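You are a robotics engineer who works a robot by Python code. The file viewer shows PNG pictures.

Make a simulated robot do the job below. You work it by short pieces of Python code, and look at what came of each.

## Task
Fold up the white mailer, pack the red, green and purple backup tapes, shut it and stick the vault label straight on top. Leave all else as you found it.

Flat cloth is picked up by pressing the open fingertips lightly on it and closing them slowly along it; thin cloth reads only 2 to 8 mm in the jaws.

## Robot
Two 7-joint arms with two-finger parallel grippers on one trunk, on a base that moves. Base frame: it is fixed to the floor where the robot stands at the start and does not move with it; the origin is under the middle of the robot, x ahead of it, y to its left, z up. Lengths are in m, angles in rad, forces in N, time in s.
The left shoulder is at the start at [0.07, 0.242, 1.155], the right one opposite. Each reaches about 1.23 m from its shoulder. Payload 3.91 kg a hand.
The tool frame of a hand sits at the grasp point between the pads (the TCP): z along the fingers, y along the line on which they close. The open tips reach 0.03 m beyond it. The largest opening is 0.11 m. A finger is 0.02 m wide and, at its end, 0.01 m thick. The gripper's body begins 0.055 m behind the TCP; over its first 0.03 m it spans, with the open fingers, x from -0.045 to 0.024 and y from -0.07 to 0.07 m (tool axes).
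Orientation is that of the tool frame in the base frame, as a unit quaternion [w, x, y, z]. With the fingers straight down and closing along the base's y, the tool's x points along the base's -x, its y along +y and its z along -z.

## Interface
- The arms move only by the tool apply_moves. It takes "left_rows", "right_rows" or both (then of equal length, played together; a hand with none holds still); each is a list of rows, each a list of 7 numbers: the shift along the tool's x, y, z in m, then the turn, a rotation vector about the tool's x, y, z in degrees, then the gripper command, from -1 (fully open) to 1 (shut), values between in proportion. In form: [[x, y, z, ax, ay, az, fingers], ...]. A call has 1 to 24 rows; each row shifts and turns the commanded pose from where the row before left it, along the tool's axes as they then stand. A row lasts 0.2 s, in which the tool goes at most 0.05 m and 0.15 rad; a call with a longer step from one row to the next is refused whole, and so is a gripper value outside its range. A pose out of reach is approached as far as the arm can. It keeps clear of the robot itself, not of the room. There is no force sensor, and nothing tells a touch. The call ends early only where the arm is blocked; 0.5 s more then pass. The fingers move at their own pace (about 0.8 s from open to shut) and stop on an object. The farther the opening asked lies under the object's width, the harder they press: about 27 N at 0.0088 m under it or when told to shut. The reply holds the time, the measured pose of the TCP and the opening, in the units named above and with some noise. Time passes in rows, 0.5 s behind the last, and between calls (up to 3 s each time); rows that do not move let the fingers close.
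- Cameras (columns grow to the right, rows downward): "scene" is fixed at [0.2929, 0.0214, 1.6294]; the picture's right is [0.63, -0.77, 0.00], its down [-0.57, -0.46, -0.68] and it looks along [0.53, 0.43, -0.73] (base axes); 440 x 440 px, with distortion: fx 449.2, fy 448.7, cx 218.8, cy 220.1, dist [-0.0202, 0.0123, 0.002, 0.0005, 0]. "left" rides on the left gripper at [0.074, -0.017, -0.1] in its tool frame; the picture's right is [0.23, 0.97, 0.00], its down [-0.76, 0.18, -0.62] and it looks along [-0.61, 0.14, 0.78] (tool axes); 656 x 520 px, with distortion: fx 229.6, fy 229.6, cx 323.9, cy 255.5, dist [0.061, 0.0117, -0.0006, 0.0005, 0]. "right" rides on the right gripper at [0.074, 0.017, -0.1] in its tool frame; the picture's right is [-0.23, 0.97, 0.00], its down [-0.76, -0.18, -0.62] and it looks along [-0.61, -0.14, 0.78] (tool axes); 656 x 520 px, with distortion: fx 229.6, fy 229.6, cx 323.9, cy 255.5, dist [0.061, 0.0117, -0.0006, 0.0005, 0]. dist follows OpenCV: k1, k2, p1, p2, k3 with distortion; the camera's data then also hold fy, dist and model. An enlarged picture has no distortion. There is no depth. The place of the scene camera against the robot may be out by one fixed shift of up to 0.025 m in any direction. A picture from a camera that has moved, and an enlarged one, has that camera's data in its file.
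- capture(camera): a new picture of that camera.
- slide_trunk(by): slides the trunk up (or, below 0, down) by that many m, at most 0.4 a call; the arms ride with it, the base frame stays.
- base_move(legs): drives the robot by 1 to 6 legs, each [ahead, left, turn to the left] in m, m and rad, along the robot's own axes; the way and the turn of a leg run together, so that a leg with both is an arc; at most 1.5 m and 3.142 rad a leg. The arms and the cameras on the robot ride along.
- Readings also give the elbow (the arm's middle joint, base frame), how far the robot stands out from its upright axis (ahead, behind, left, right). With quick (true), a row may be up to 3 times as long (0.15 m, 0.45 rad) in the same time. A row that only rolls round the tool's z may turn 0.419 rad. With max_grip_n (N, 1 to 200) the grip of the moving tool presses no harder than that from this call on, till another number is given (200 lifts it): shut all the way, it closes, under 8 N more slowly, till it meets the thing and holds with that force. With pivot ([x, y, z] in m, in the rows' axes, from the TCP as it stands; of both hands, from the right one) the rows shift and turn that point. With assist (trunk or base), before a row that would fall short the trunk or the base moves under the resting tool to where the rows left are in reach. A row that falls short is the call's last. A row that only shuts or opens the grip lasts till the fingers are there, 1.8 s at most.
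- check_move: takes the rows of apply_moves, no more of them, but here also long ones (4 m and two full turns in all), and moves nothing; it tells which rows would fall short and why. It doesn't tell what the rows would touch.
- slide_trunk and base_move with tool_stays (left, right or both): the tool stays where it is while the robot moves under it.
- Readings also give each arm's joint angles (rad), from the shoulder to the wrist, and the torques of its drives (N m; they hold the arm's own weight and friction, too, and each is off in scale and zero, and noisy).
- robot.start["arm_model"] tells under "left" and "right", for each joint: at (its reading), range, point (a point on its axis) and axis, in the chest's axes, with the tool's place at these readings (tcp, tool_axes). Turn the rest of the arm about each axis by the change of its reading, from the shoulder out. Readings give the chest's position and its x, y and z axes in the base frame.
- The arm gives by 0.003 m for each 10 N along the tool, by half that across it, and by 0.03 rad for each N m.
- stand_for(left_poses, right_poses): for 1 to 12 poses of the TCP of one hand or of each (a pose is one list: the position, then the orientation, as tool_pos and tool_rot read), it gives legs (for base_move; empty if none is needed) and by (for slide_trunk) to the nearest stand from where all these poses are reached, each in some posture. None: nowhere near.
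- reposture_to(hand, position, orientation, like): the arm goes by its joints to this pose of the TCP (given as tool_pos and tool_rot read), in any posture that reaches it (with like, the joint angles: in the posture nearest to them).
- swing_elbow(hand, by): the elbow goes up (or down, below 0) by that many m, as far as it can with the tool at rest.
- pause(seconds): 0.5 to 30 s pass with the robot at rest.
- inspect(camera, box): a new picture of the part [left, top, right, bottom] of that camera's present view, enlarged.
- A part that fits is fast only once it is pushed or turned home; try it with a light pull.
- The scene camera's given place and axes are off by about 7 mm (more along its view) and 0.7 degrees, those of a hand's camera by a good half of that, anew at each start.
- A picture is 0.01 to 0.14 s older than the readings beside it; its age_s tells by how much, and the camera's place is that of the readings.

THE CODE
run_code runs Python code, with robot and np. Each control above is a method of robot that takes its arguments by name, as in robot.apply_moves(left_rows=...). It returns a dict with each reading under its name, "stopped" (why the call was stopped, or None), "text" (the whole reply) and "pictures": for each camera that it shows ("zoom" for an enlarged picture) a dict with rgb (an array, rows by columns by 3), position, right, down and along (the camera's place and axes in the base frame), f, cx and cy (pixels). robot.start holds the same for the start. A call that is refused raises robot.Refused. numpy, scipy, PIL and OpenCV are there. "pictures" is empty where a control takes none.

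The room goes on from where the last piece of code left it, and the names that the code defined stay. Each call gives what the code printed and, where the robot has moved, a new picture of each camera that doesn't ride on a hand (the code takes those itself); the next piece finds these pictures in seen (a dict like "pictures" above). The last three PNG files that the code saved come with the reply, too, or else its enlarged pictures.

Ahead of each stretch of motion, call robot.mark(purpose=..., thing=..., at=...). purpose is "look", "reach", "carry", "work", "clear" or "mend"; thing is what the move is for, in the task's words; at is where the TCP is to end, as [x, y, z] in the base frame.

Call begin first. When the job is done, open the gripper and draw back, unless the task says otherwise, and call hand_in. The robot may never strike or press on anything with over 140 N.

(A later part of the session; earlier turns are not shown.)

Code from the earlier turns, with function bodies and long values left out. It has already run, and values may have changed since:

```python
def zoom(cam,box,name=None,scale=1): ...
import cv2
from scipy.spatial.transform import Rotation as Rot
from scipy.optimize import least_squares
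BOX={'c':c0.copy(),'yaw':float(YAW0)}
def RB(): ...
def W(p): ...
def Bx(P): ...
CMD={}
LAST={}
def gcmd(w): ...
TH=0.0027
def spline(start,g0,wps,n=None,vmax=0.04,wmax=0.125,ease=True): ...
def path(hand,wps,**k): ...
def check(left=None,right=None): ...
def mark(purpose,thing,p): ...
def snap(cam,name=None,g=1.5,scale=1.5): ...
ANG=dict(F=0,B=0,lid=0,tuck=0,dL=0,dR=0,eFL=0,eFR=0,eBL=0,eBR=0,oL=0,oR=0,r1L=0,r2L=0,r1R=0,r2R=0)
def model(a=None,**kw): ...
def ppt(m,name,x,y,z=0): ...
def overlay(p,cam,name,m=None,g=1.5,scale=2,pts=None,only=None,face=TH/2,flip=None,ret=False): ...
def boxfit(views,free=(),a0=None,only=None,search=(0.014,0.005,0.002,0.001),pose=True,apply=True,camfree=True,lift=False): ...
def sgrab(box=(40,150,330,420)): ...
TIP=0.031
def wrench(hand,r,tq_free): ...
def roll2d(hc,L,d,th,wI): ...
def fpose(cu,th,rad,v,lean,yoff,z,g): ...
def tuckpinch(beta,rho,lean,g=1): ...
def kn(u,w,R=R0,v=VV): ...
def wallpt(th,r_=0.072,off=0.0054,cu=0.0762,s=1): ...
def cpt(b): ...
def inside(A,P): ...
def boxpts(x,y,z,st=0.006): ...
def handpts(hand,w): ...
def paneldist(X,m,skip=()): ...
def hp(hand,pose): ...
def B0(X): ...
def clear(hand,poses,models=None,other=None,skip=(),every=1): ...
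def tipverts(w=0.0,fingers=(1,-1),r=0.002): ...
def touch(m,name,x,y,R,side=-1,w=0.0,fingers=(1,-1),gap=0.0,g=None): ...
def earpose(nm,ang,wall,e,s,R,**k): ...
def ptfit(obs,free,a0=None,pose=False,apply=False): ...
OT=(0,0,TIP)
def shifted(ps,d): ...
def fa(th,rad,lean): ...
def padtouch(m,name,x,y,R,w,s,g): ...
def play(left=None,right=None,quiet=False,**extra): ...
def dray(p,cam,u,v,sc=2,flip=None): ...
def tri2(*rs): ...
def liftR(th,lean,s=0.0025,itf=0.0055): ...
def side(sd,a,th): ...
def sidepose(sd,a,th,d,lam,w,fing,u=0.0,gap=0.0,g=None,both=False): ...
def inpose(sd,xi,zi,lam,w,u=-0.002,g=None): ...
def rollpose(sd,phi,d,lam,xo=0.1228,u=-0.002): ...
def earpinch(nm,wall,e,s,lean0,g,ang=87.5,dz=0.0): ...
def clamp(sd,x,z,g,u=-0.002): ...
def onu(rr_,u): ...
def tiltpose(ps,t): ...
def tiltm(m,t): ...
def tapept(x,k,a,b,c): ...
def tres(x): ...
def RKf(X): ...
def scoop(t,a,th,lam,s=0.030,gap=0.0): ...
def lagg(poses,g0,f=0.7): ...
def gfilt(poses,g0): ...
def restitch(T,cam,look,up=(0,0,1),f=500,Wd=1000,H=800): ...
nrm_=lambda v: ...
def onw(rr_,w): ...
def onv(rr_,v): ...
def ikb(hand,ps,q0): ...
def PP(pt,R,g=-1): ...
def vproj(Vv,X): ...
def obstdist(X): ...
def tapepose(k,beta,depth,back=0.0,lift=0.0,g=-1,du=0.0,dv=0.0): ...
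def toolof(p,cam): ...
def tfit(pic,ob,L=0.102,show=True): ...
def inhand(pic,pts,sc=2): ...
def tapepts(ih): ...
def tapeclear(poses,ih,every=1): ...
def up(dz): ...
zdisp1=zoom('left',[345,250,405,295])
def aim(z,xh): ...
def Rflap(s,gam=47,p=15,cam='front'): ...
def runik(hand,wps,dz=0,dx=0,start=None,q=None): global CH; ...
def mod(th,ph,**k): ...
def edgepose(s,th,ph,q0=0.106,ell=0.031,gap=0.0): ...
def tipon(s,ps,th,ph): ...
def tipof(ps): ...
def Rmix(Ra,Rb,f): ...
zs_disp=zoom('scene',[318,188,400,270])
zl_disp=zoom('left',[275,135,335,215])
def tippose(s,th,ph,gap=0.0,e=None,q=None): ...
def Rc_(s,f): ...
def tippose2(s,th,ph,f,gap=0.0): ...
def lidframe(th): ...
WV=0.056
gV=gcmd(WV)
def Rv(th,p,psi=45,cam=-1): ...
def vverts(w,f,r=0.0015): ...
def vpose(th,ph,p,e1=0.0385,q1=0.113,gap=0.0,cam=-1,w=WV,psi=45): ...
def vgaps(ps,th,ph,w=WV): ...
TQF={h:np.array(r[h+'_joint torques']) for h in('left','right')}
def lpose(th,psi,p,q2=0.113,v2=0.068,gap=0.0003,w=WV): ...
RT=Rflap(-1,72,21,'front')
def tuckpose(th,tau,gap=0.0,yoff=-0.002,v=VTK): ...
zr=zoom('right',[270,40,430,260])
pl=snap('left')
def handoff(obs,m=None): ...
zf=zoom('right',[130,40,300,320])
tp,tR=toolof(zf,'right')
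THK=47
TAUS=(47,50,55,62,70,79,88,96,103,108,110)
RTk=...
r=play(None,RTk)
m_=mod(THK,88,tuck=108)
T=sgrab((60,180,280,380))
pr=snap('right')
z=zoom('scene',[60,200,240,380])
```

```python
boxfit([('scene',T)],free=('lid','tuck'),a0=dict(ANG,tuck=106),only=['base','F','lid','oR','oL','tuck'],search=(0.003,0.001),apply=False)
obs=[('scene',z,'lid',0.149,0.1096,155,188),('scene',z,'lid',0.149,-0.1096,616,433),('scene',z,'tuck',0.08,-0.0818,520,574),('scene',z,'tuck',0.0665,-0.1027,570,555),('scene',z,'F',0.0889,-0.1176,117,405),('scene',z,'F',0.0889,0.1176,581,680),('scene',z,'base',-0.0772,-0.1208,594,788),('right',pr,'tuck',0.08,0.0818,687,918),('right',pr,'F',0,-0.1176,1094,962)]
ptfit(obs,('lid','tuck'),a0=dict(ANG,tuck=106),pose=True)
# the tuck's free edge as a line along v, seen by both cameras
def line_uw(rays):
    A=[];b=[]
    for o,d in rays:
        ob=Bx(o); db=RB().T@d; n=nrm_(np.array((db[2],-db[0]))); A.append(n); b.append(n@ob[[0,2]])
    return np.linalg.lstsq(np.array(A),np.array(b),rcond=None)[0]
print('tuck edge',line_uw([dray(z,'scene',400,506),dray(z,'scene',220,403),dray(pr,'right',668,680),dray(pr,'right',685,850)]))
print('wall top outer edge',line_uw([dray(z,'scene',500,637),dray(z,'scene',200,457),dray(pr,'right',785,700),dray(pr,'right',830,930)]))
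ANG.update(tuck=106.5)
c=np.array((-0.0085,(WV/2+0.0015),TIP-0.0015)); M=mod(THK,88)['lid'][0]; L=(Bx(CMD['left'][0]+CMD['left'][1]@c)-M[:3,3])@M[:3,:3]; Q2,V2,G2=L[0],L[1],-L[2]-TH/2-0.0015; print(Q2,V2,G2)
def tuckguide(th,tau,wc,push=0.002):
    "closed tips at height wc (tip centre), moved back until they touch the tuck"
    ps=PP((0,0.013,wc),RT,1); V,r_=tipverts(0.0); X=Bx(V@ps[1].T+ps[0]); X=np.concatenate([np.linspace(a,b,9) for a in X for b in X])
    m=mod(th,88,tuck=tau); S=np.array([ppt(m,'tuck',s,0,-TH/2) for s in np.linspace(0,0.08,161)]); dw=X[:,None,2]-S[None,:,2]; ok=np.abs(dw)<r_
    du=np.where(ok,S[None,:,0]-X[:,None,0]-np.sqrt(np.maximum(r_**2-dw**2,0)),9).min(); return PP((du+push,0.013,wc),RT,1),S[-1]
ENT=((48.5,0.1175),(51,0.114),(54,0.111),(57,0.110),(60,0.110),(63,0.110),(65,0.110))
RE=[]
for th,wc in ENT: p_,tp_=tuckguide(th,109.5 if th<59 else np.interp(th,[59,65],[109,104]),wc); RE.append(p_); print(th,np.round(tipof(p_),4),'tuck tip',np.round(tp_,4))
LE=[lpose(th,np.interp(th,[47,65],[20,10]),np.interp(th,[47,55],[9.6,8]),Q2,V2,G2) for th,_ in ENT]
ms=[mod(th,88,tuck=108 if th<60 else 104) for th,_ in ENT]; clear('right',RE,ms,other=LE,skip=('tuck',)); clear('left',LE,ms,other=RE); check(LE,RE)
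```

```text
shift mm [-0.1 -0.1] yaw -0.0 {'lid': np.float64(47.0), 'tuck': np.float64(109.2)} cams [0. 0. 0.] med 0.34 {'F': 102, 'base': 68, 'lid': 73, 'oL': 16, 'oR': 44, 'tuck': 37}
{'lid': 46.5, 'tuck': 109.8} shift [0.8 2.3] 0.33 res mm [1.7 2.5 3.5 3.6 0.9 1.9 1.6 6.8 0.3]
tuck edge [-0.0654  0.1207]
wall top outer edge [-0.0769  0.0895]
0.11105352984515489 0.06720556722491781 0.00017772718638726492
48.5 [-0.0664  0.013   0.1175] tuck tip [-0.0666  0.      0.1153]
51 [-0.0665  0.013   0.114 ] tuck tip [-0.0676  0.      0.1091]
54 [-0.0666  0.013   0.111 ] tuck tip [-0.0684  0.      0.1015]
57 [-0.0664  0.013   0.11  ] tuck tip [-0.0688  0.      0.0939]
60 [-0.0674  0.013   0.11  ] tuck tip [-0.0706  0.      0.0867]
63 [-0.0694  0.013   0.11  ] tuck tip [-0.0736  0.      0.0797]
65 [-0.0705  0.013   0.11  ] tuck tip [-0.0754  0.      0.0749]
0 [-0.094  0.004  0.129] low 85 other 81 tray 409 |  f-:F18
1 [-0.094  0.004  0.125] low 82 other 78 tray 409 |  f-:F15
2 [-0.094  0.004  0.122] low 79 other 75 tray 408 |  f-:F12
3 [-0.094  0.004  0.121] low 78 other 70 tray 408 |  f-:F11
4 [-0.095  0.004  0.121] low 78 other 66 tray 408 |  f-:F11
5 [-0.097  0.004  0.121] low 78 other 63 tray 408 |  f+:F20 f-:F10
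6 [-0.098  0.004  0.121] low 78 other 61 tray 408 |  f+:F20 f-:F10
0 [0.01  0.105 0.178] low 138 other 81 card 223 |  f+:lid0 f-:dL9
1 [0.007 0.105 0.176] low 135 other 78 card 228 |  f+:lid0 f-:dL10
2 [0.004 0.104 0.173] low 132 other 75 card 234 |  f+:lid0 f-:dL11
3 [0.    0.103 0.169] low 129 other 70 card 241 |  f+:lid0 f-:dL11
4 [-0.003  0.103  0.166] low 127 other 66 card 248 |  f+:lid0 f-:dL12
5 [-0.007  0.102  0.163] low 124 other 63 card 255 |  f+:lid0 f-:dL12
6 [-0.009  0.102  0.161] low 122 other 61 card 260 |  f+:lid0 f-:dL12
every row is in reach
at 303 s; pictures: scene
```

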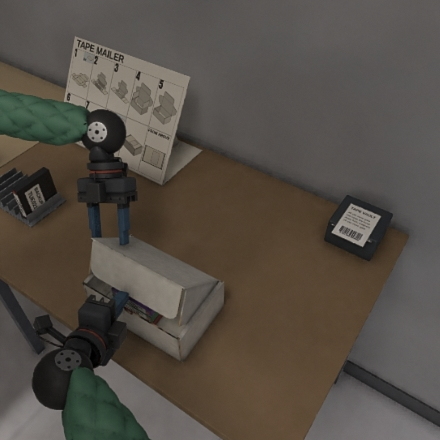

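```python
mark('work','lid of the white mailer',LE[-1][0])
r=play(LE,RE); print(wrench('right',r,TQF['right']))
m_=mod(65,88,tuck=104); T=sgrab((60,180,280,380))
pr=snap('right'); overlay(pr,'right','b.png',m=m_,only=['F','lid','dL','tuck'],scale=2,face=-TH/2)
z=zoom('scene',[60,200,240,380]); overlay(z,'scene','c.png',m=m_,only=['F','B','dR','rR','lid','tuck'],face=-TH/2)
pl=snap('left'); overlay(pl,'left','a.png',m=m_,only=['B','oL','lid','dL','tuck'],scale=1.5,face=-TH/2)
```

```text
left box [-0.0087  0.1035  0.1623] err mm [0.  2.  1.7] rot [-0.6 -0.   0.5] w 0.0559 q [ 0.93  0.81 -1.47  2.04  1.34 -1.35 -1.85] elb [-0.13  0.6   0.43]
right box [-0.0976  0.0042  0.1184] err mm [ 0.5  0.1 -2.7] rot [-0.1 -0.1  0.3] w 0.0 q [ 0.19  0.65 -1.33  2.17  2.33  1.04 -0.24] elb [-0.41 -0.53  0.22]
[-5.1  0.1 -2.4]
at 305 s; pictures: scene, b.png, c.png, a.png
```

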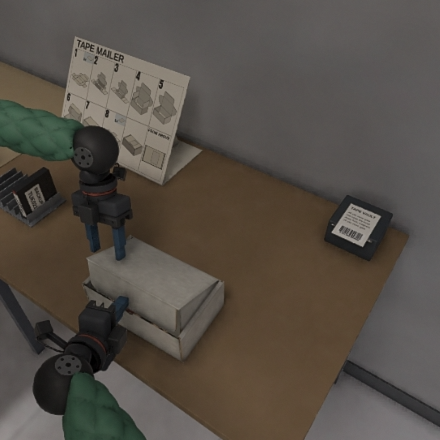

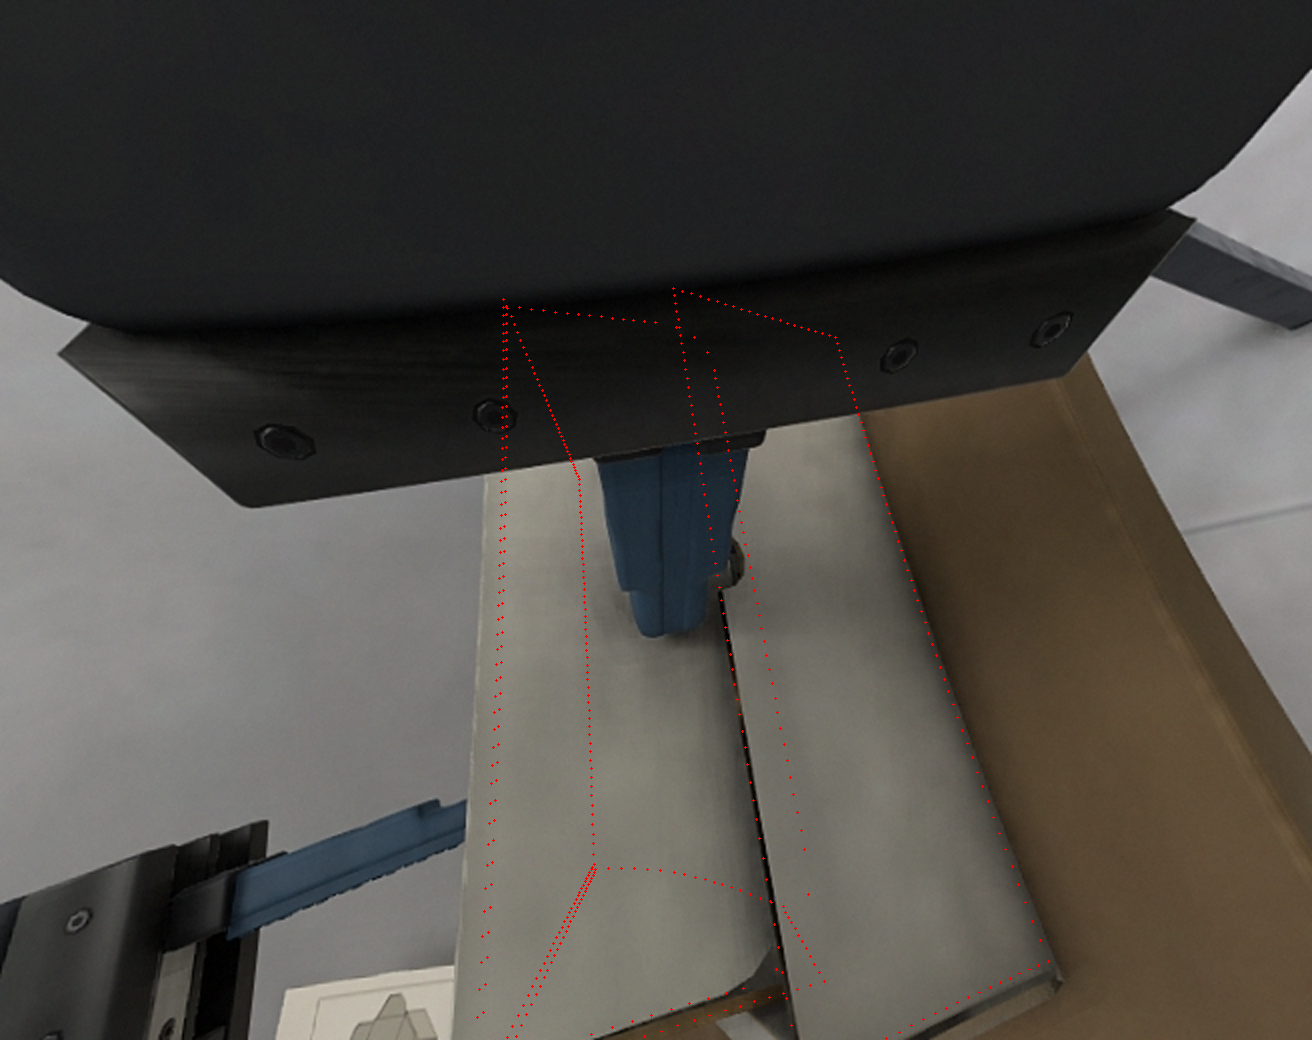

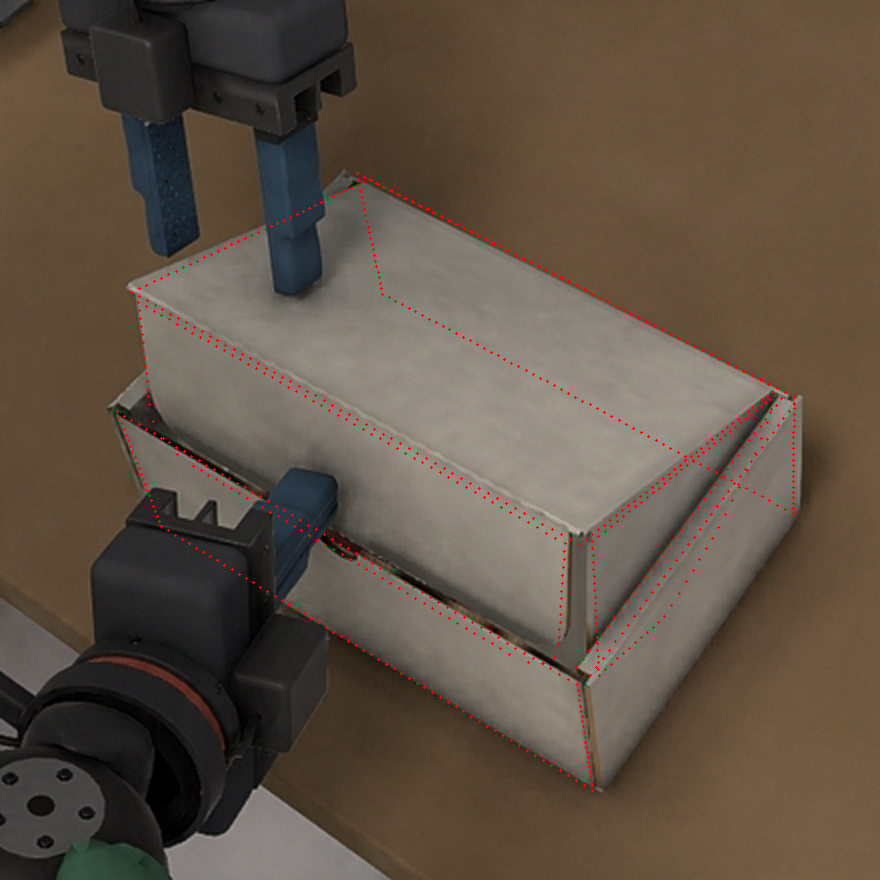

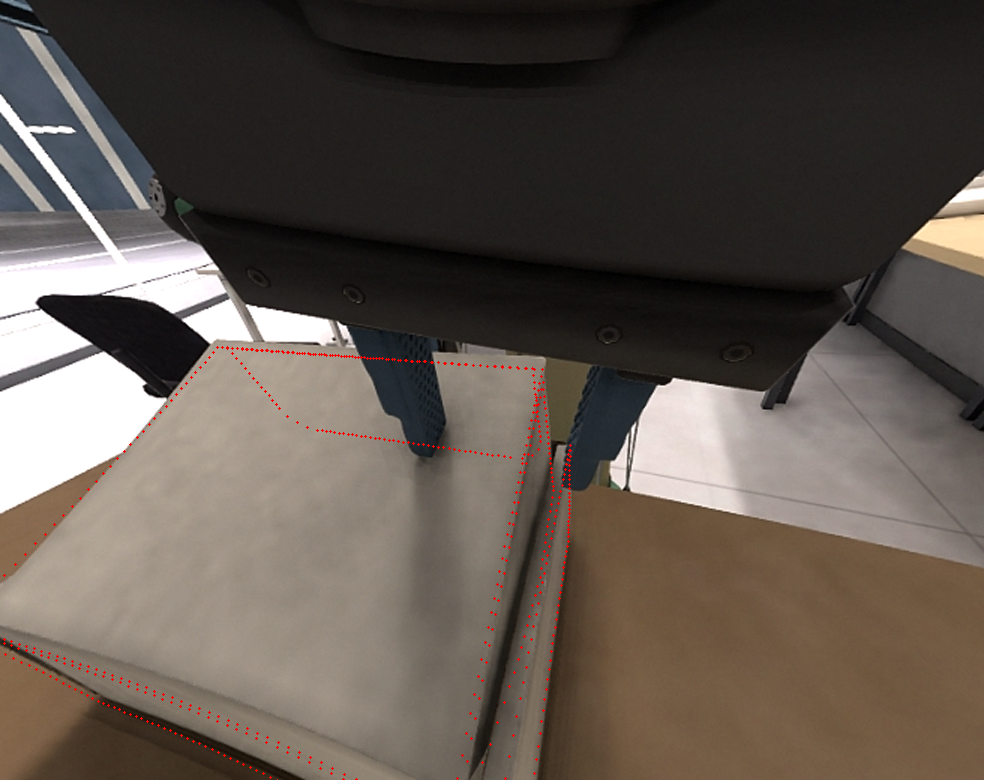

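```python
def trin(rays):
    A=sum(np.eye(3)-np.outer(d,d) for o,d in rays); b=sum((np.eye(3)-np.outer(d,d))@o for o,d in rays); X=np.linalg.solve(A,b)
    return X,[round(1000*float(np.linalg.norm((X-o)-d*((X-o)@d))),1) for o,d in rays]
LC={}
for nm,ob in dict(BL=[(zs_disp,'scene',353,168),(zl_disp,'left',445,646),(zdisp1,'left',470,345)],FL=[(zs_disp,'scene',143,479),(zl_disp,'left',640,163),(zdisp1,'left',1002,448)],FR=[(zs_disp,'scene',480,632),(zdisp1,'left',1122,436)],BR=[(zs_disp,'scene',675,303),(zl_disp,'left',445,455)]).items():
    X,e=trin([dray(*o) for o in ob]); LC[nm]=X; print(nm,np.round(X,4),np.round(Bx(X),4),e)
print('len',np.linalg.norm(LC['BL']-LC['FL']),np.linalg.norm(LC['BR']-LC['FR']),'wid',np.linalg.norm(LC['BL']-LC['BR']),np.linalg.norm(LC['FL']-LC['FR']))
hL=np.mean([Bx(X)[2] for X in LC.values()]); print(hL)
for nm,px in dict(BL=(353,168),BR=(675,303),FR=(480,632),FL=(143,479),barL=(138,388),barR=(575,582),topFL=(116,347),topFR=(630,577),topBL=(314,74),topBR=(805,274)).items(): print(nm,np.round(onw(dray(zs_disp,'scene',*px),hL),4))
for nm,px in dict(botFL=(64,560),botFR=(550,788)).items(): print(nm,np.round(onw(dray(zs_disp,'scene',*px),0),4))
zc=zoom('scene',[128,135,178,180]); overlay(zc,'scene','a.png',only=[],scale=2,g=1.6)
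zc2=zoom('scene',[85,110,150,175]); overlay(zc2,'scene','b.png',only=[],scale=2,g=1.6)
```

```text
BL [1.0907 0.2691 0.8745] [ 0.4482 -0.2566  0.0753] [0.4, 1.6, 1.4]
FL [0.9783 0.2593 0.8733] [ 0.3355 -0.2523  0.0741] [0.1, 1.1, 1.1]
FR [0.9841 0.1833 0.8746] [ 0.3317 -0.3284  0.0754] [0.2, 0.2]
BR [1.0979 0.1934 0.8736] [ 0.4459 -0.3326  0.0744] [0.7, 0.7]
len 0.11280865349652232 0.11423634086341682 wid 0.07606412984145687 0.07621970006629167
0.07479705169883823
BL [ 0.4493 -0.2566  0.0748]
BR [ 0.4465 -0.3325  0.0748]
FR [ 0.332  -0.3284  0.0748]
FL [ 0.3349 -0.2525  0.0748]
barL [ 0.3593 -0.2413  0.0748]
barR [ 0.3558 -0.3406  0.0748]
topFL [ 0.3682 -0.2325  0.0748]
topFR [ 0.3633 -0.35    0.0748]
topBL [ 0.4742 -0.2378  0.0748]
topBR [ 0.4706 -0.3542  0.0748]
botFL [ 0.3714 -0.2326  0.    ]
botFR [ 0.3663 -0.3504  0.    ]
at 305 s; pictures: a.png, b.png
```

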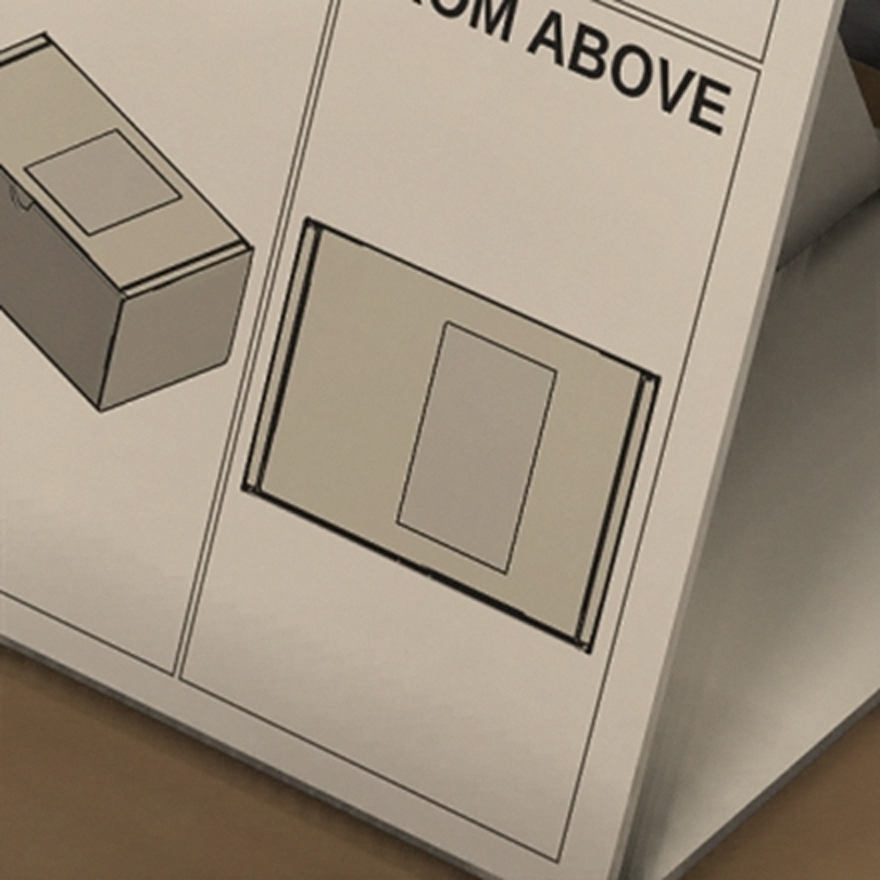

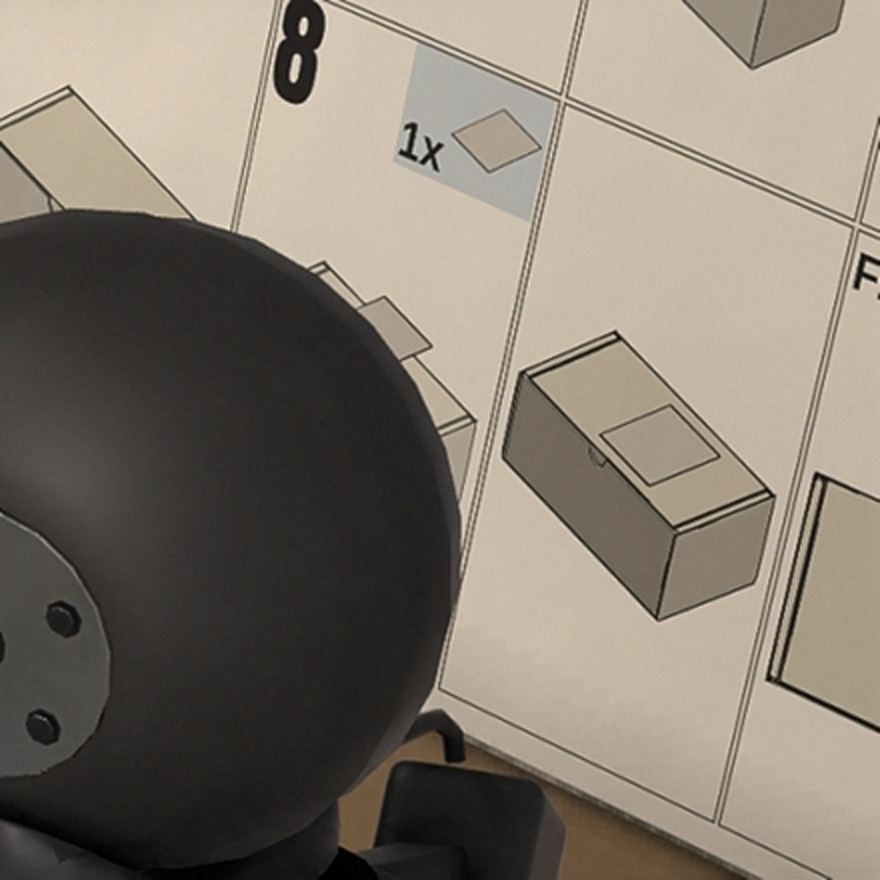

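```python
Hc=cv2.getPerspectiveTransform(np.float32([(306,218),(661,376),(590,654),(241,489)]),np.float32([(.0775,.1216),(.0775,-.1216),(-.0775,-.1216),(-.0775,.1216)]))
cl=cv2.perspectiveTransform(np.float32([[(448,321),(557,371),(506,574),(397,522)]]),Hc)[0]; print('card label',cl,cl.mean(0))
LW={k:W(onw(dray(zs_disp,'scene',*px),hL)) for k,px in dict(BL=(353,168),BR=(675,303),FR=(480,632),FL=(143,479)).items()}
LF=(LW['FL']+LW['FR'])/2; LA=nrm_(LW['BL']+LW['BR']-LW['FL']-LW['FR']); print(LF,LA,np.degrees(np.arctan2(LA[1],LA[0])),np.degrees(BOX['yaw']))
def Rlab(a,pitch):
    p_=np.radians(pitch); a=nrm_(np.array((a[0],a[1],0))); return aim(a*np.cos(p_)-np.array((0,0,np.sin(p_))),(-a[1],a[0],0))
def labpose(depth,pitch=2,dz=0.0,g=gcmd(0.022),dv=0.0):
    R=Rlab(LA,pitch); return (LF+LA*depth+np.array((0,0,dz))+R[:,0]*dv-R@np.array(OT),R,g)
preLab=labpose(-0.016,3,0.002); g22=gcmd(0.022)
Rl=RB().T@preLab[1]; print(tipof(preLab),preLab[1])
right=path('right',[PP((-0.098,-0.012,0.114),RT,1),PP((-0.105,-0.14,0.125),Rmix(RT,Rl,0.25),1),PP((-0.01,-0.255,0.122),Rmix(RT,Rl,0.6),1),PP((0.19,-0.284,0.095),Rmix(RT,Rl,0.88),g22),preLab],vmax=0.044)
right=[(p,R,1 if i<len(right)-7 else g22) for i,(p,R,g) in enumerate(right)]
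THC=(66,68,71,75,79,83,86,88.5,90.3,91.3,91.5)
LC_=[lpose(th,np.interp(th,[65,86],[10,-5]),8,Q2,V2,G2) for th in THC]
ms=[mod(min(th-1.5,90),88,tuck=np.interp(th,[65,90],[104,90])) for th in THC]; ms+=[ms[-1]]*20
print(len(right)); clear('right',right,ms,other=LC_); clear('left',LC_,ms,other=right,every=2); check(LC_,right)
```

```text
card label [[ 0.0574  0.0164]
 [ 0.0569 -0.0583]
 [-0.0571 -0.0583]
 [-0.0567  0.0173]] [ 0.0001 -0.0207]
[0.9811 0.2212 0.874 ] [0.996  0.0892 0.    ] 5.1184078096941095 7.183996193769895
[ 0.3175 -0.2899  0.0768] [[-0.0892  0.0521  0.9946]
 [ 0.996   0.0047  0.0891]
 [-0.      0.9986 -0.0523]]
18
0 [-0.107 -0.002  0.122] low 79 other 70 tray 416 |  f+:tuck6 f-:tuck8
1 [-0.126 -0.023  0.125] low 82 other 94 tray 442 | 
2 [-0.13  -0.062  0.129] low 84 other 124 disp 470 | 
3 [-0.133 -0.105  0.132] low 85 other 159 disp 460 | 
4 [-0.134 -0.144  0.134] low 85 other 180 disp 453 | 
5 [-0.125 -0.18   0.133] low 82 other 202 disp 439 | 
6 [-0.099 -0.219  0.132] low 78 other 211 disp 411 | 
7 [-0.065 -0.248  0.129] low 74 other 210 disp 377 | 
8 [-0.031 -0.259  0.127] low 69 other 201 disp 342 | 
9 [ 0.006 -0.264  0.122] low 64 other 193 disp 306 | 
10 [ 0.045 -0.27   0.116] low 57 other 192 disp 265 | 
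11 [ 0.086 -0.275  0.11 ] low 49 other 198 disp 224 | 
12 [ 0.128 -0.28   0.103] low 41 other 207 disp 182 | 
13 [ 0.168 -0.285  0.096] low 34 other 223 disp 141 | 
14 [ 0.207 -0.288  0.091] low 27 other 243 disp 101 | 
15 [ 0.247 -0.289  0.084] low 21 other 267 disp 61 | 
16 [ 0.277 -0.289  0.08 ] low 16 other 287 disp 31 | 
17 [ 0.287 -0.289  0.078] low 14 other 293 disp 21 | 
0 [-0.01   0.101  0.159] low 121 other 70 card 263 |  f+:lid0 f-:dL12
2 [-0.015  0.1    0.154] low 117 other 124 tape0 275 |  f+:lid0 f-:dL13
4 [-0.022  0.097  0.143] low 111 other 180 tape0 284 |  f+:lid0 f-:dL14
6 [-0.028  0.094  0.133] low 98 other 211 tape0 292 |  f+:lid0 f-:rL13
8 [-0.031  0.094  0.126] low 90 other 201 tape0 291 |  f+:lid0 f-:rL6
10 [-0.031  0.094  0.123] low 87 other 192 tape0 291 |  f+:lid0 f-:oL4
every row is in reach
at 305 s; pictures: scene
```

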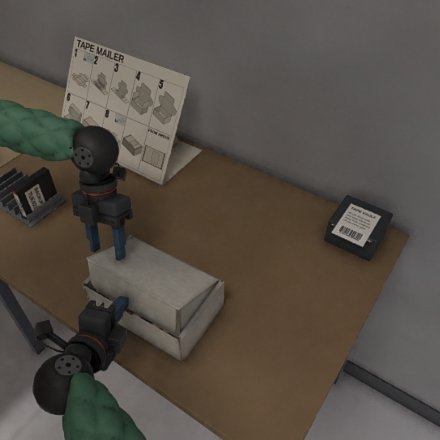

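```python
TQL=np.array(LAST['r']['left_joint torques'])
mark('work','lid of the white mailer',LC_[-1][0])
r=play(LC_,right); print(wrench('left',r,TQL))
m_=mod(90,88,tuck=90); T=sgrab((60,200,280,380))
z=zoom('scene',[60,200,240,380]); overlay(z,'scene','c.png',m=m_,only=['F','oR','rR','lid'],face=-TH/2)
pl=snap('left'); overlay(pl,'left','a.png',m=m_,only=['B','oL','lid'],scale=1.5,face=-TH/2)
zr=zoom('right',[210,110,450,310]); overlay(zr,'right','b.png',only=[],scale=2,g=1.8,pts=list(LW.values()))
```

```text
left box [-0.0308  0.095   0.1224] err mm [ 0.7  1.1 -0.9] rot [-0.1  0.4  0.6] w 0.0559 q [ 0.94  0.73 -1.66  2.16  0.72 -1.51 -1.57] elb [-0.11  0.57  0.41]
right box [ 0.2864 -0.2884  0.0777] err mm [-0.1  0.4 -0.7] rot [0.1 0.1 0.1] w 0.0218 q [ 0.47  0.67 -1.06  1.49  2.06  0.75  0.44] elb [-0.29 -0.55  0.28]
[-2.7  0.3 -3.4]
at 309 s; pictures: scene, c.png, a.png, b.png
```

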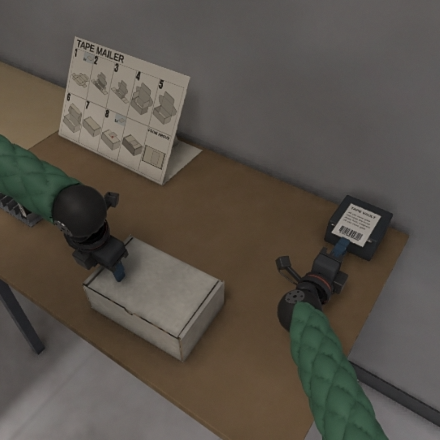

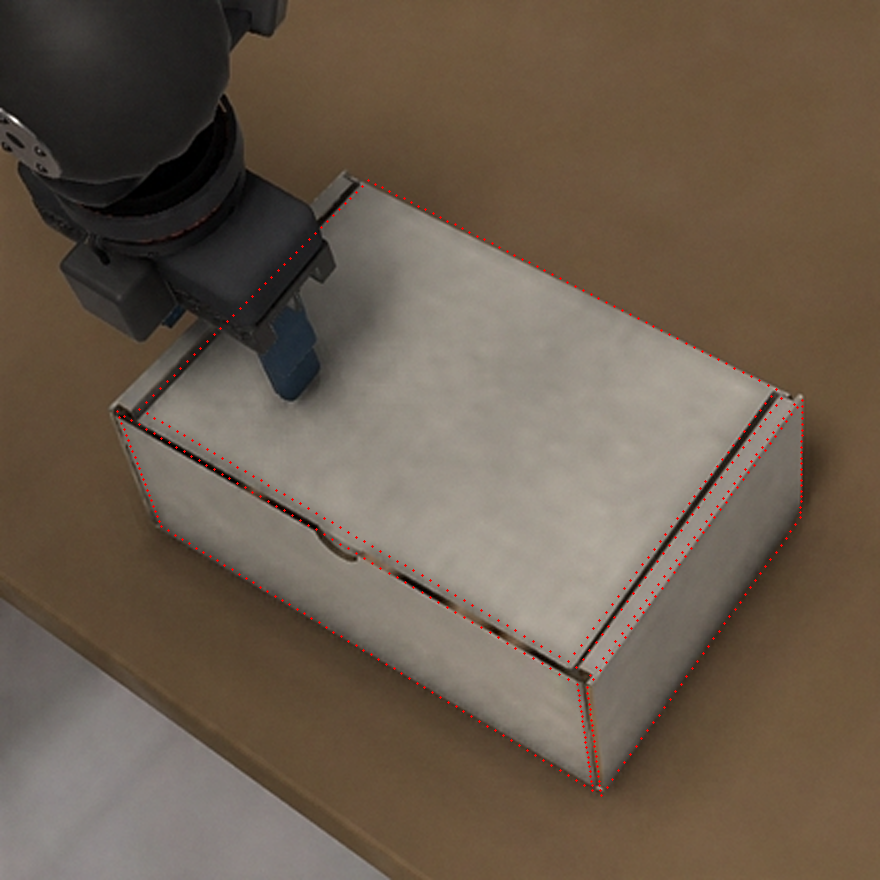

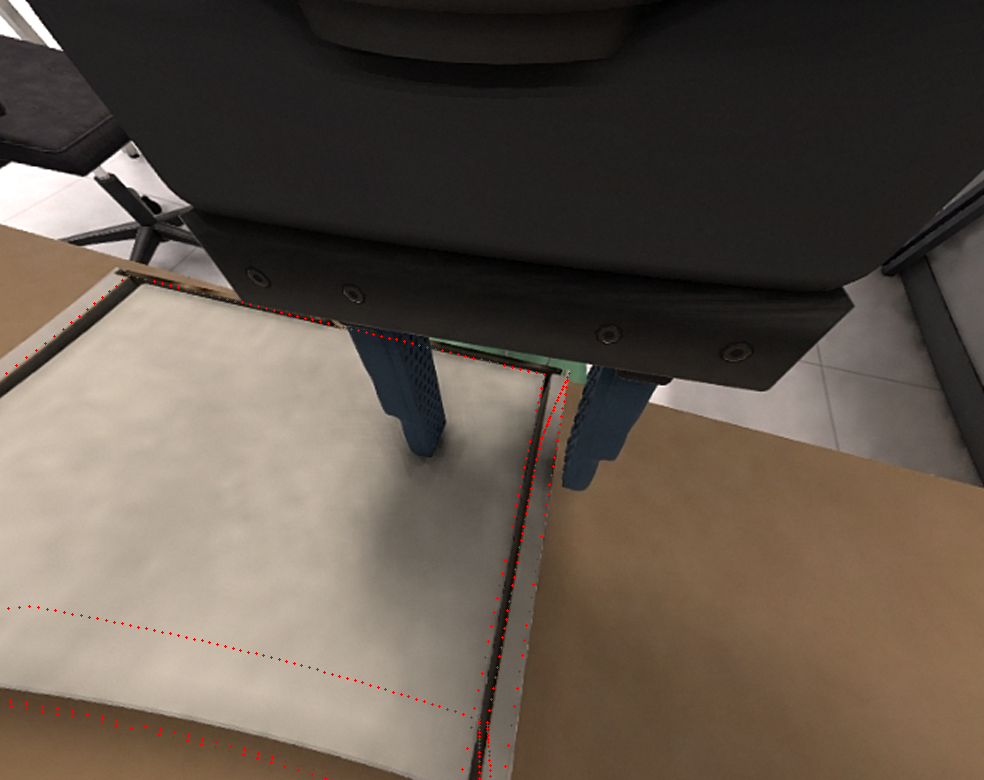

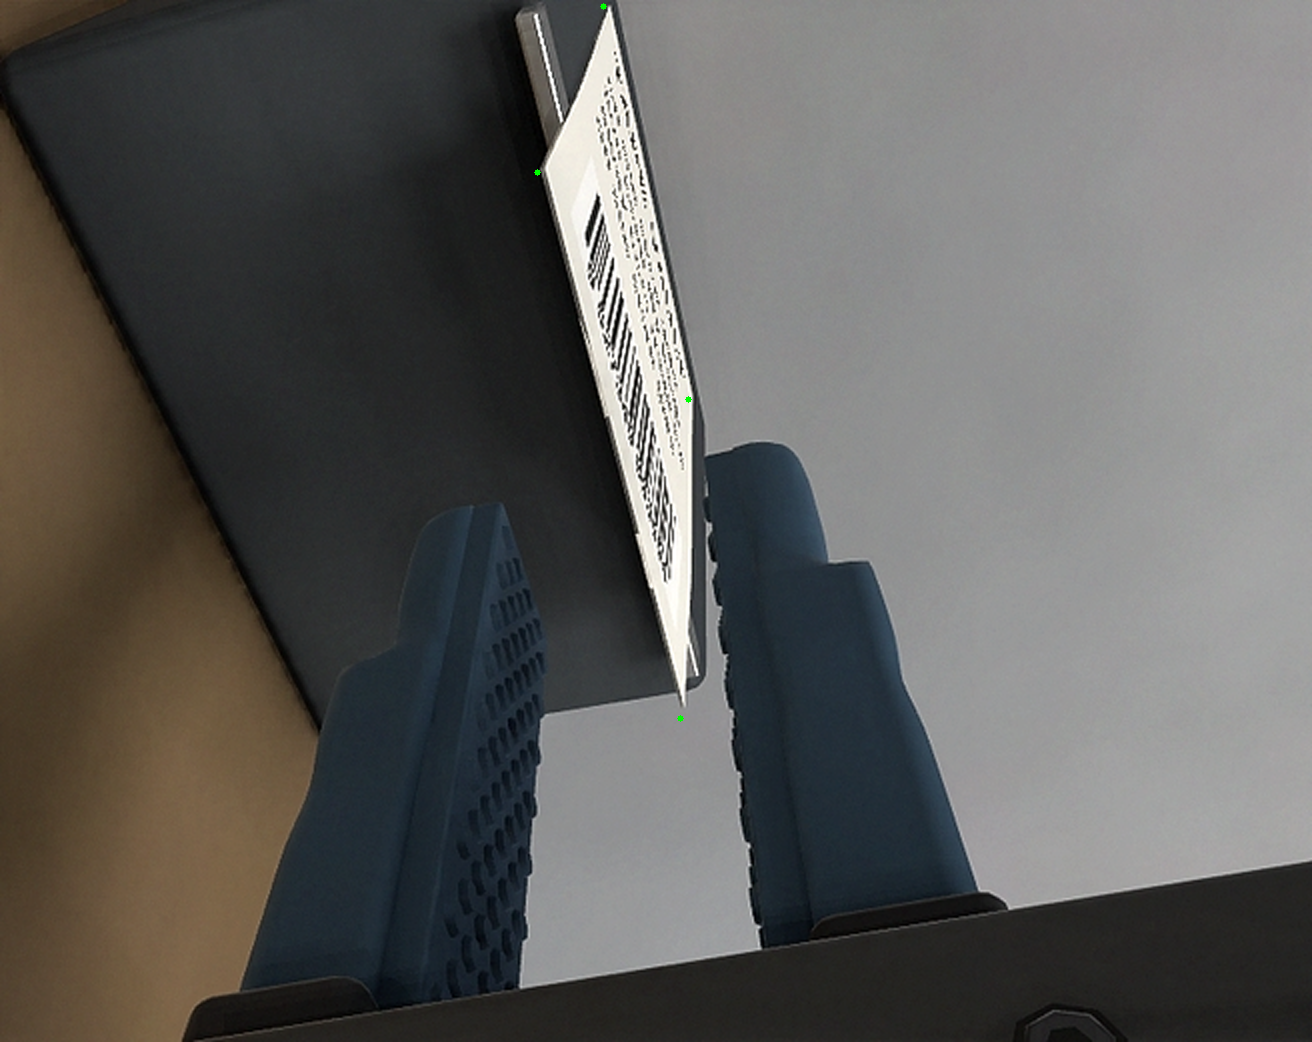

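```python
LLEN,LWID=0.1143,0.0762
def labfit(pic,cam,px,R0,p0,sc=2,six=False):
    "px: corner name -> pixel. Label frame: origin mid front edge, x to the back, y left, z up"
    C=dict(FL=(0,LWID/2,0),FR=(0,-LWID/2,0),BL=(LLEN,LWID/2,0),BR=(LLEN,-LWID/2,0)); Rr=[(np.array(C[k]),*dray(pic,cam,*v,sc)) for k,v in px.items()]
    def fr(x): return p0+R0@x[:3],R0@Rot.from_rotvec(np.r_[x[4:6] if six else (0,0),x[3]]).as_matrix()
    def res(x):
        p,R=fr(x); return np.r_[np.concatenate([(lambda X:X-d*(X@d))(p+R@c-o)*1000 for c,o,d in Rr]),x[4:]*1.0]
    s=least_squares(res,np.zeros(6),x_scale='jac'); print('shift mm',np.round(1000*s.x[:3],1),'yaw,roll,pitch',np.round(np.degrees(s.x[3:]),2),'res',np.round(np.linalg.norm(s.fun[:3*len(Rr)].reshape(-1,3),axis=1),2)); return fr(s.x)
RLab=np.stack([LA,np.cross((0,0,1),LA),(0,0,1)],1)
px=dict(FL=(543,171),FR=(685,707),BL=(611,6),BR=(693,398))
pL,RL_=labfit(zr,'right',px,RLab,LF); labfit(zr,'right',px,RLab,LF,six=True)
tp,tR=toolof(zr,'right'); off=tp-CMD['right'][0]; print('picture tool - cmd',1000*RLab.T@off,np.degrees(RLab.T@Rot.from_matrix(tR@CMD['right'][1].T).as_rotvec()))
zb=zoom('right',[0,60,330,420]); overlay(zb,'right','a.png',only=[],scale=2,g=2)
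```

```text
shift mm [ 3.2 -0.7  0.7] yaw,roll,pitch [-0.1  0.   0. ] res [0.55 0.28 0.47 0.3 ]
shift mm [ 3.5 -0.9  0.3] yaw,roll,pitch [-0.08 -0.05 -0.36] res [0.17 0.19 0.22 0.24]
picture tool - cmd [-0.0675 -0.352  -0.9294] [0.084  0.1109 0.1279]
at 309 s; pictures: a.png
```

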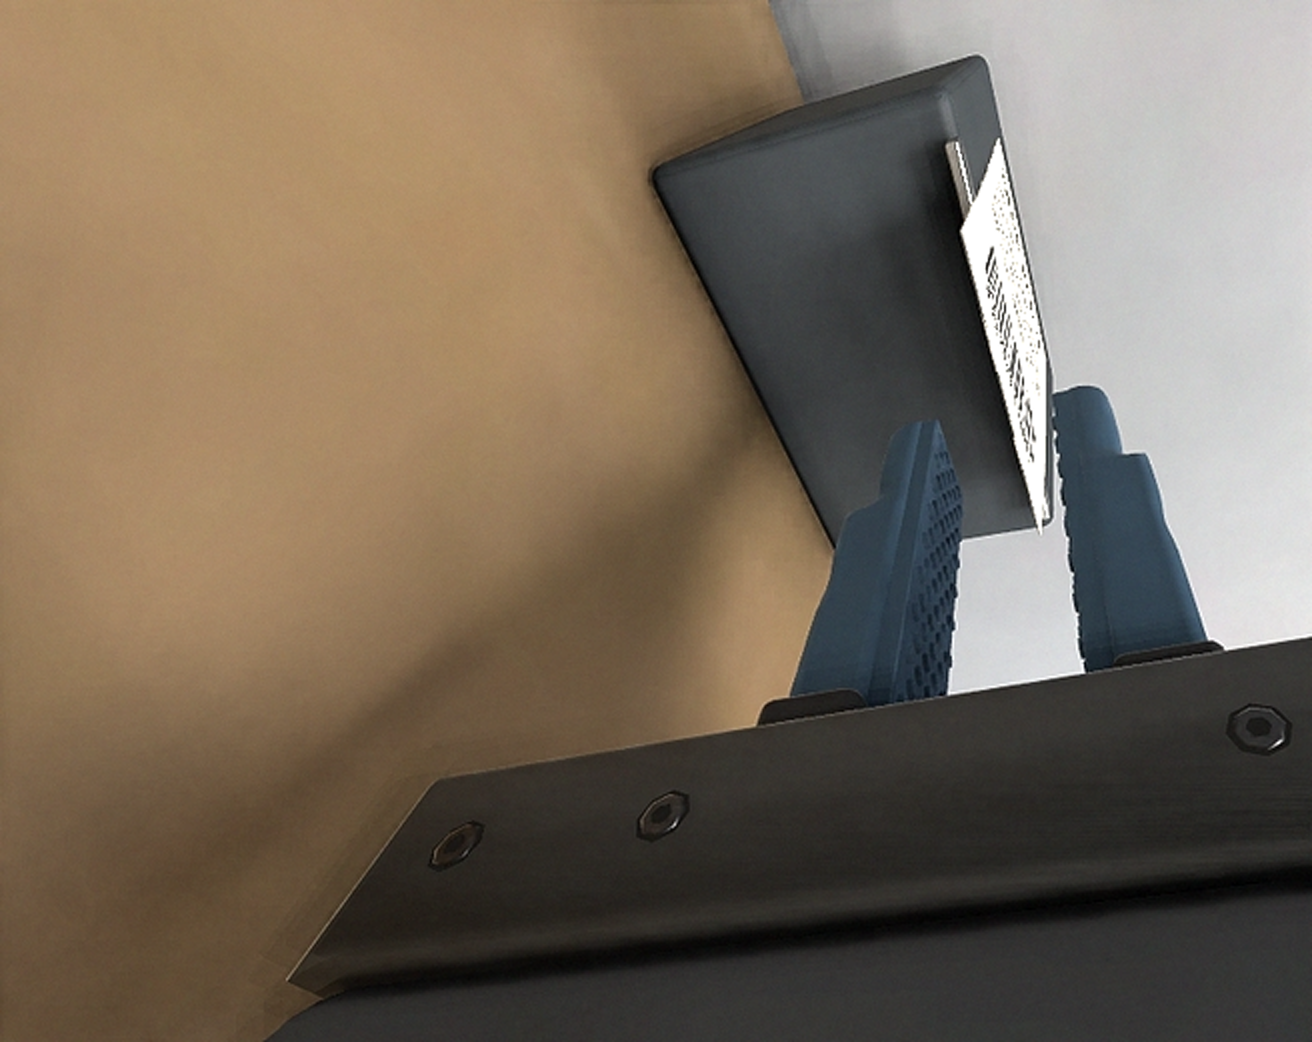

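```python
LF0=LF.copy(); LF=LF0+RLab@np.array((0.0034,-0.0004,0.0012))
right=[labpose(-0.013,2.4,0.0005),labpose(-0.001,1.6),labpose(0.011,1.0),labpose(0.016,1.0),labpose(0.016,1.0,g=1)]
mark('reach','vault label',right[-1][0]); TQR=np.array(LAST['r']['right_joint torques'])
r=play(None,right); print(wrench('right',r,TQR))
zr=zoom('right',[210,110,450,330]); overlay(zr,'right','b.png',only=[],scale=2,g=1.8)
zs=zoom('scene',[310,188,400,278]); overlay(zs,'scene','a.png',only=[],scale=2,g=1.5)
```

```text
left box [-0.0307  0.095   0.1224] err mm [ 0.8  1.1 -0.9] rot [-0.1  0.4  0.5] w 0.0559 q [ 0.94  0.73 -1.66  2.16  0.72 -1.51 -1.57] elb [-0.11  0.57  0.41]
right box [ 0.3222 -0.2905  0.0767] err mm [ 0.4 -0.   0.2] rot [-0.2 -0.1  0. ] w 0.0001 q [ 0.51  0.62 -1.05  1.39  1.97  0.72  0.5 ] elb [-0.26 -0.53  0.27]
[ 1.2 -0.3 -0.8]
at 311 s; pictures: scene, b.png, a.png
```

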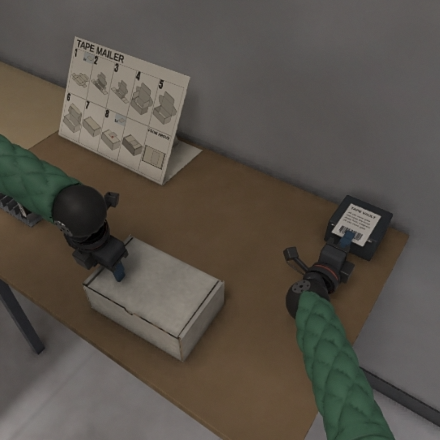

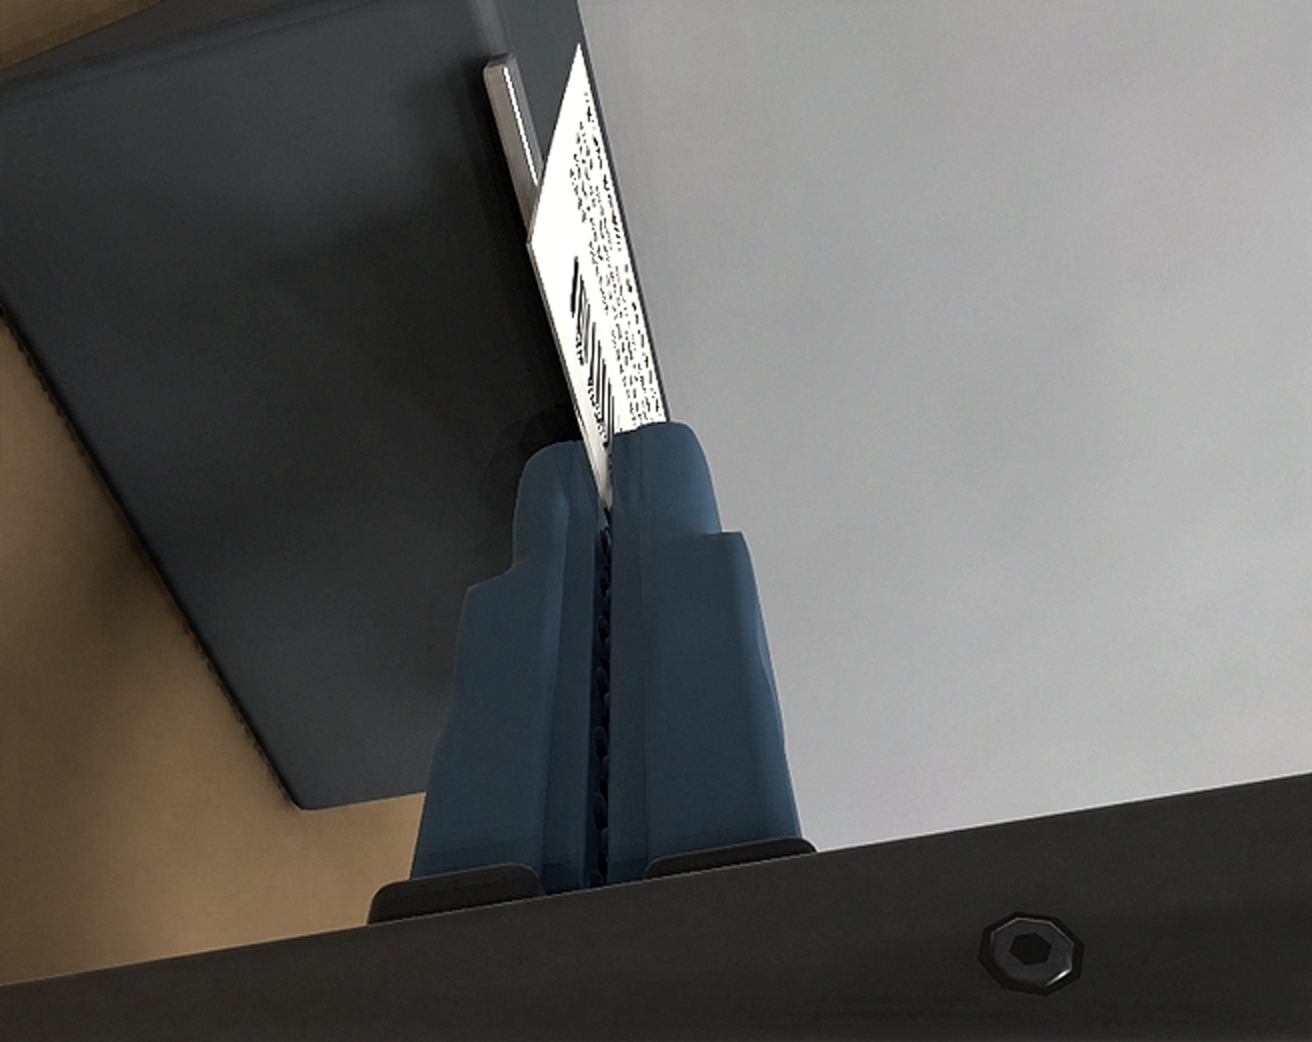

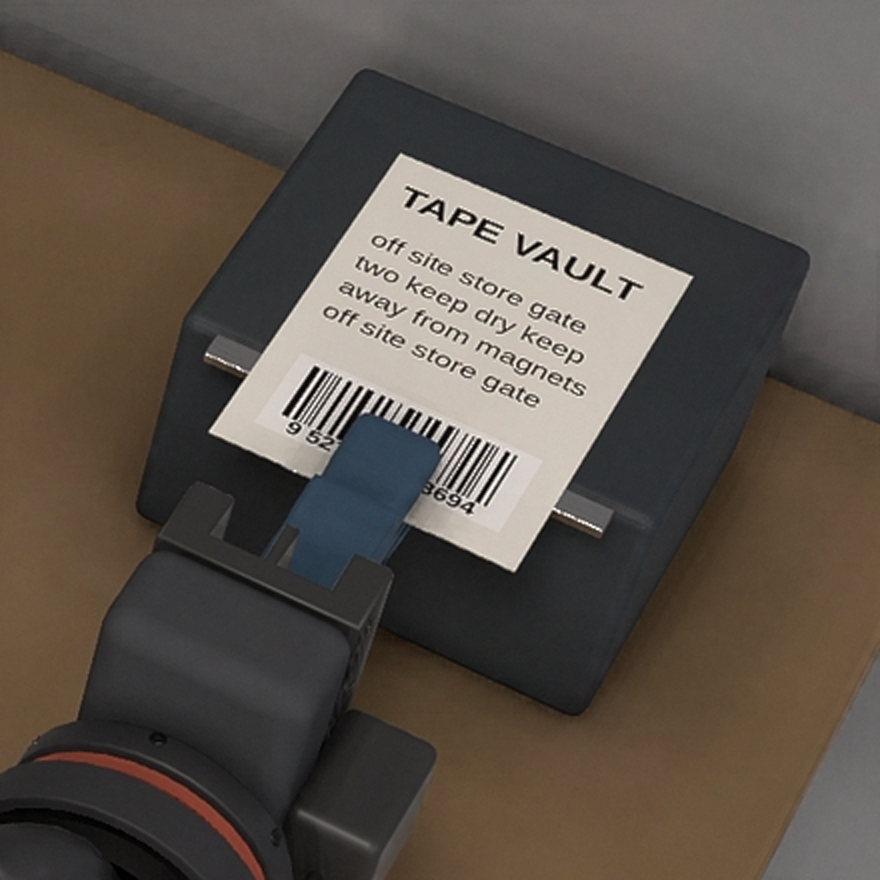

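```python
p_,R_=CMD['right']
right=[(p_-LA*a+np.array((0,0,b)),R_,1) for a,b in((0.001,0.0005),(0.004,0.002),(0.009,0.005),(0.015,0.009),(0.022,0.013),(0.029,0.017),(0.034,0.020),(0.036,0.021))]
RP=aim((0,0,-1),(1,0,0)); g40=gcmd(0.036); t0=tipof(CMD['left']); R0=RB().T@CMD['left'][1]
left=spline(CMD['left'],gV,[PP(t0+(0.002,-0.002,0.022),R0,gV),PP((0.015,0.03,0.142),Rmix(R0,RP,0.6),gV),PP((0.044,-0.02,0.15),RP,gV)],n=8)
left=[(p,R,gV if i<3 else g40) for i,(p,R,g) in enumerate(left)]
ANG.update(lid=90.5,tuck=89.5,dL=88,dR=88,B=90); clear('left',left,other=right); check(left,right)
mark('work','vault label',right[-1][0])
r=play(left,right); print(wrench('right',r,TQR))
zr=zoom('right',[210,110,450,330]); overlay(zr,'right','b.png',only=[],scale=2,g=1.8)
zs=zoom('scene',[300,188,400,288]); overlay(zs,'scene','a.png',only=[],scale=2,g=1.5)
z=zoom('scene',[60,200,240,380]); overlay(z,'scene','c.png',only=[],face=-TH/2)
```

```text
0 [-0.031  0.094  0.131] low 95 other 311 tape0 293 |  f+:lid5 f-:rL10
1 [-0.029  0.091  0.148] low 112 other 311 tape0 300 | 
2 [-0.017  0.075  0.16 ] low 125 other 295 tape0 316 | 
3 [-0.     0.049  0.168] low 134 other 266 card 323 | 
4 [0.015 0.025 0.174] low 141 other 235 card 317 | 
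5 [0.03  0.003 0.178] low 146 other 206 card 314 | 
6 [ 0.04  -0.014  0.181] low 149 other 185 card 313 | 
7 [ 0.044 -0.02   0.181] low 149 other 178 card 312 | 
every row is in reach
left box [ 0.0422 -0.0184  0.1809] err mm [-1.8  1.6 -0.1] rot [0.2 0.2 0. ] w 0.0355 q [ 1.02  0.54 -1.53  1.97  1.03 -1.54 -1.66] elb [-0.04  0.47  0.41]
right box [ 0.286  -0.2881  0.0997] err mm [0.1 1.  2.2] rot [-0.2 -0.1  0. ] w 0.0001 q [ 0.47  0.68 -1.05  1.52  2.04  0.77  0.43] elb [-0.29 -0.56  0.28]
[ 5.5  0.7 -1.6]
at 313 s; pictures: scene, b.png, a.png, c.png
```

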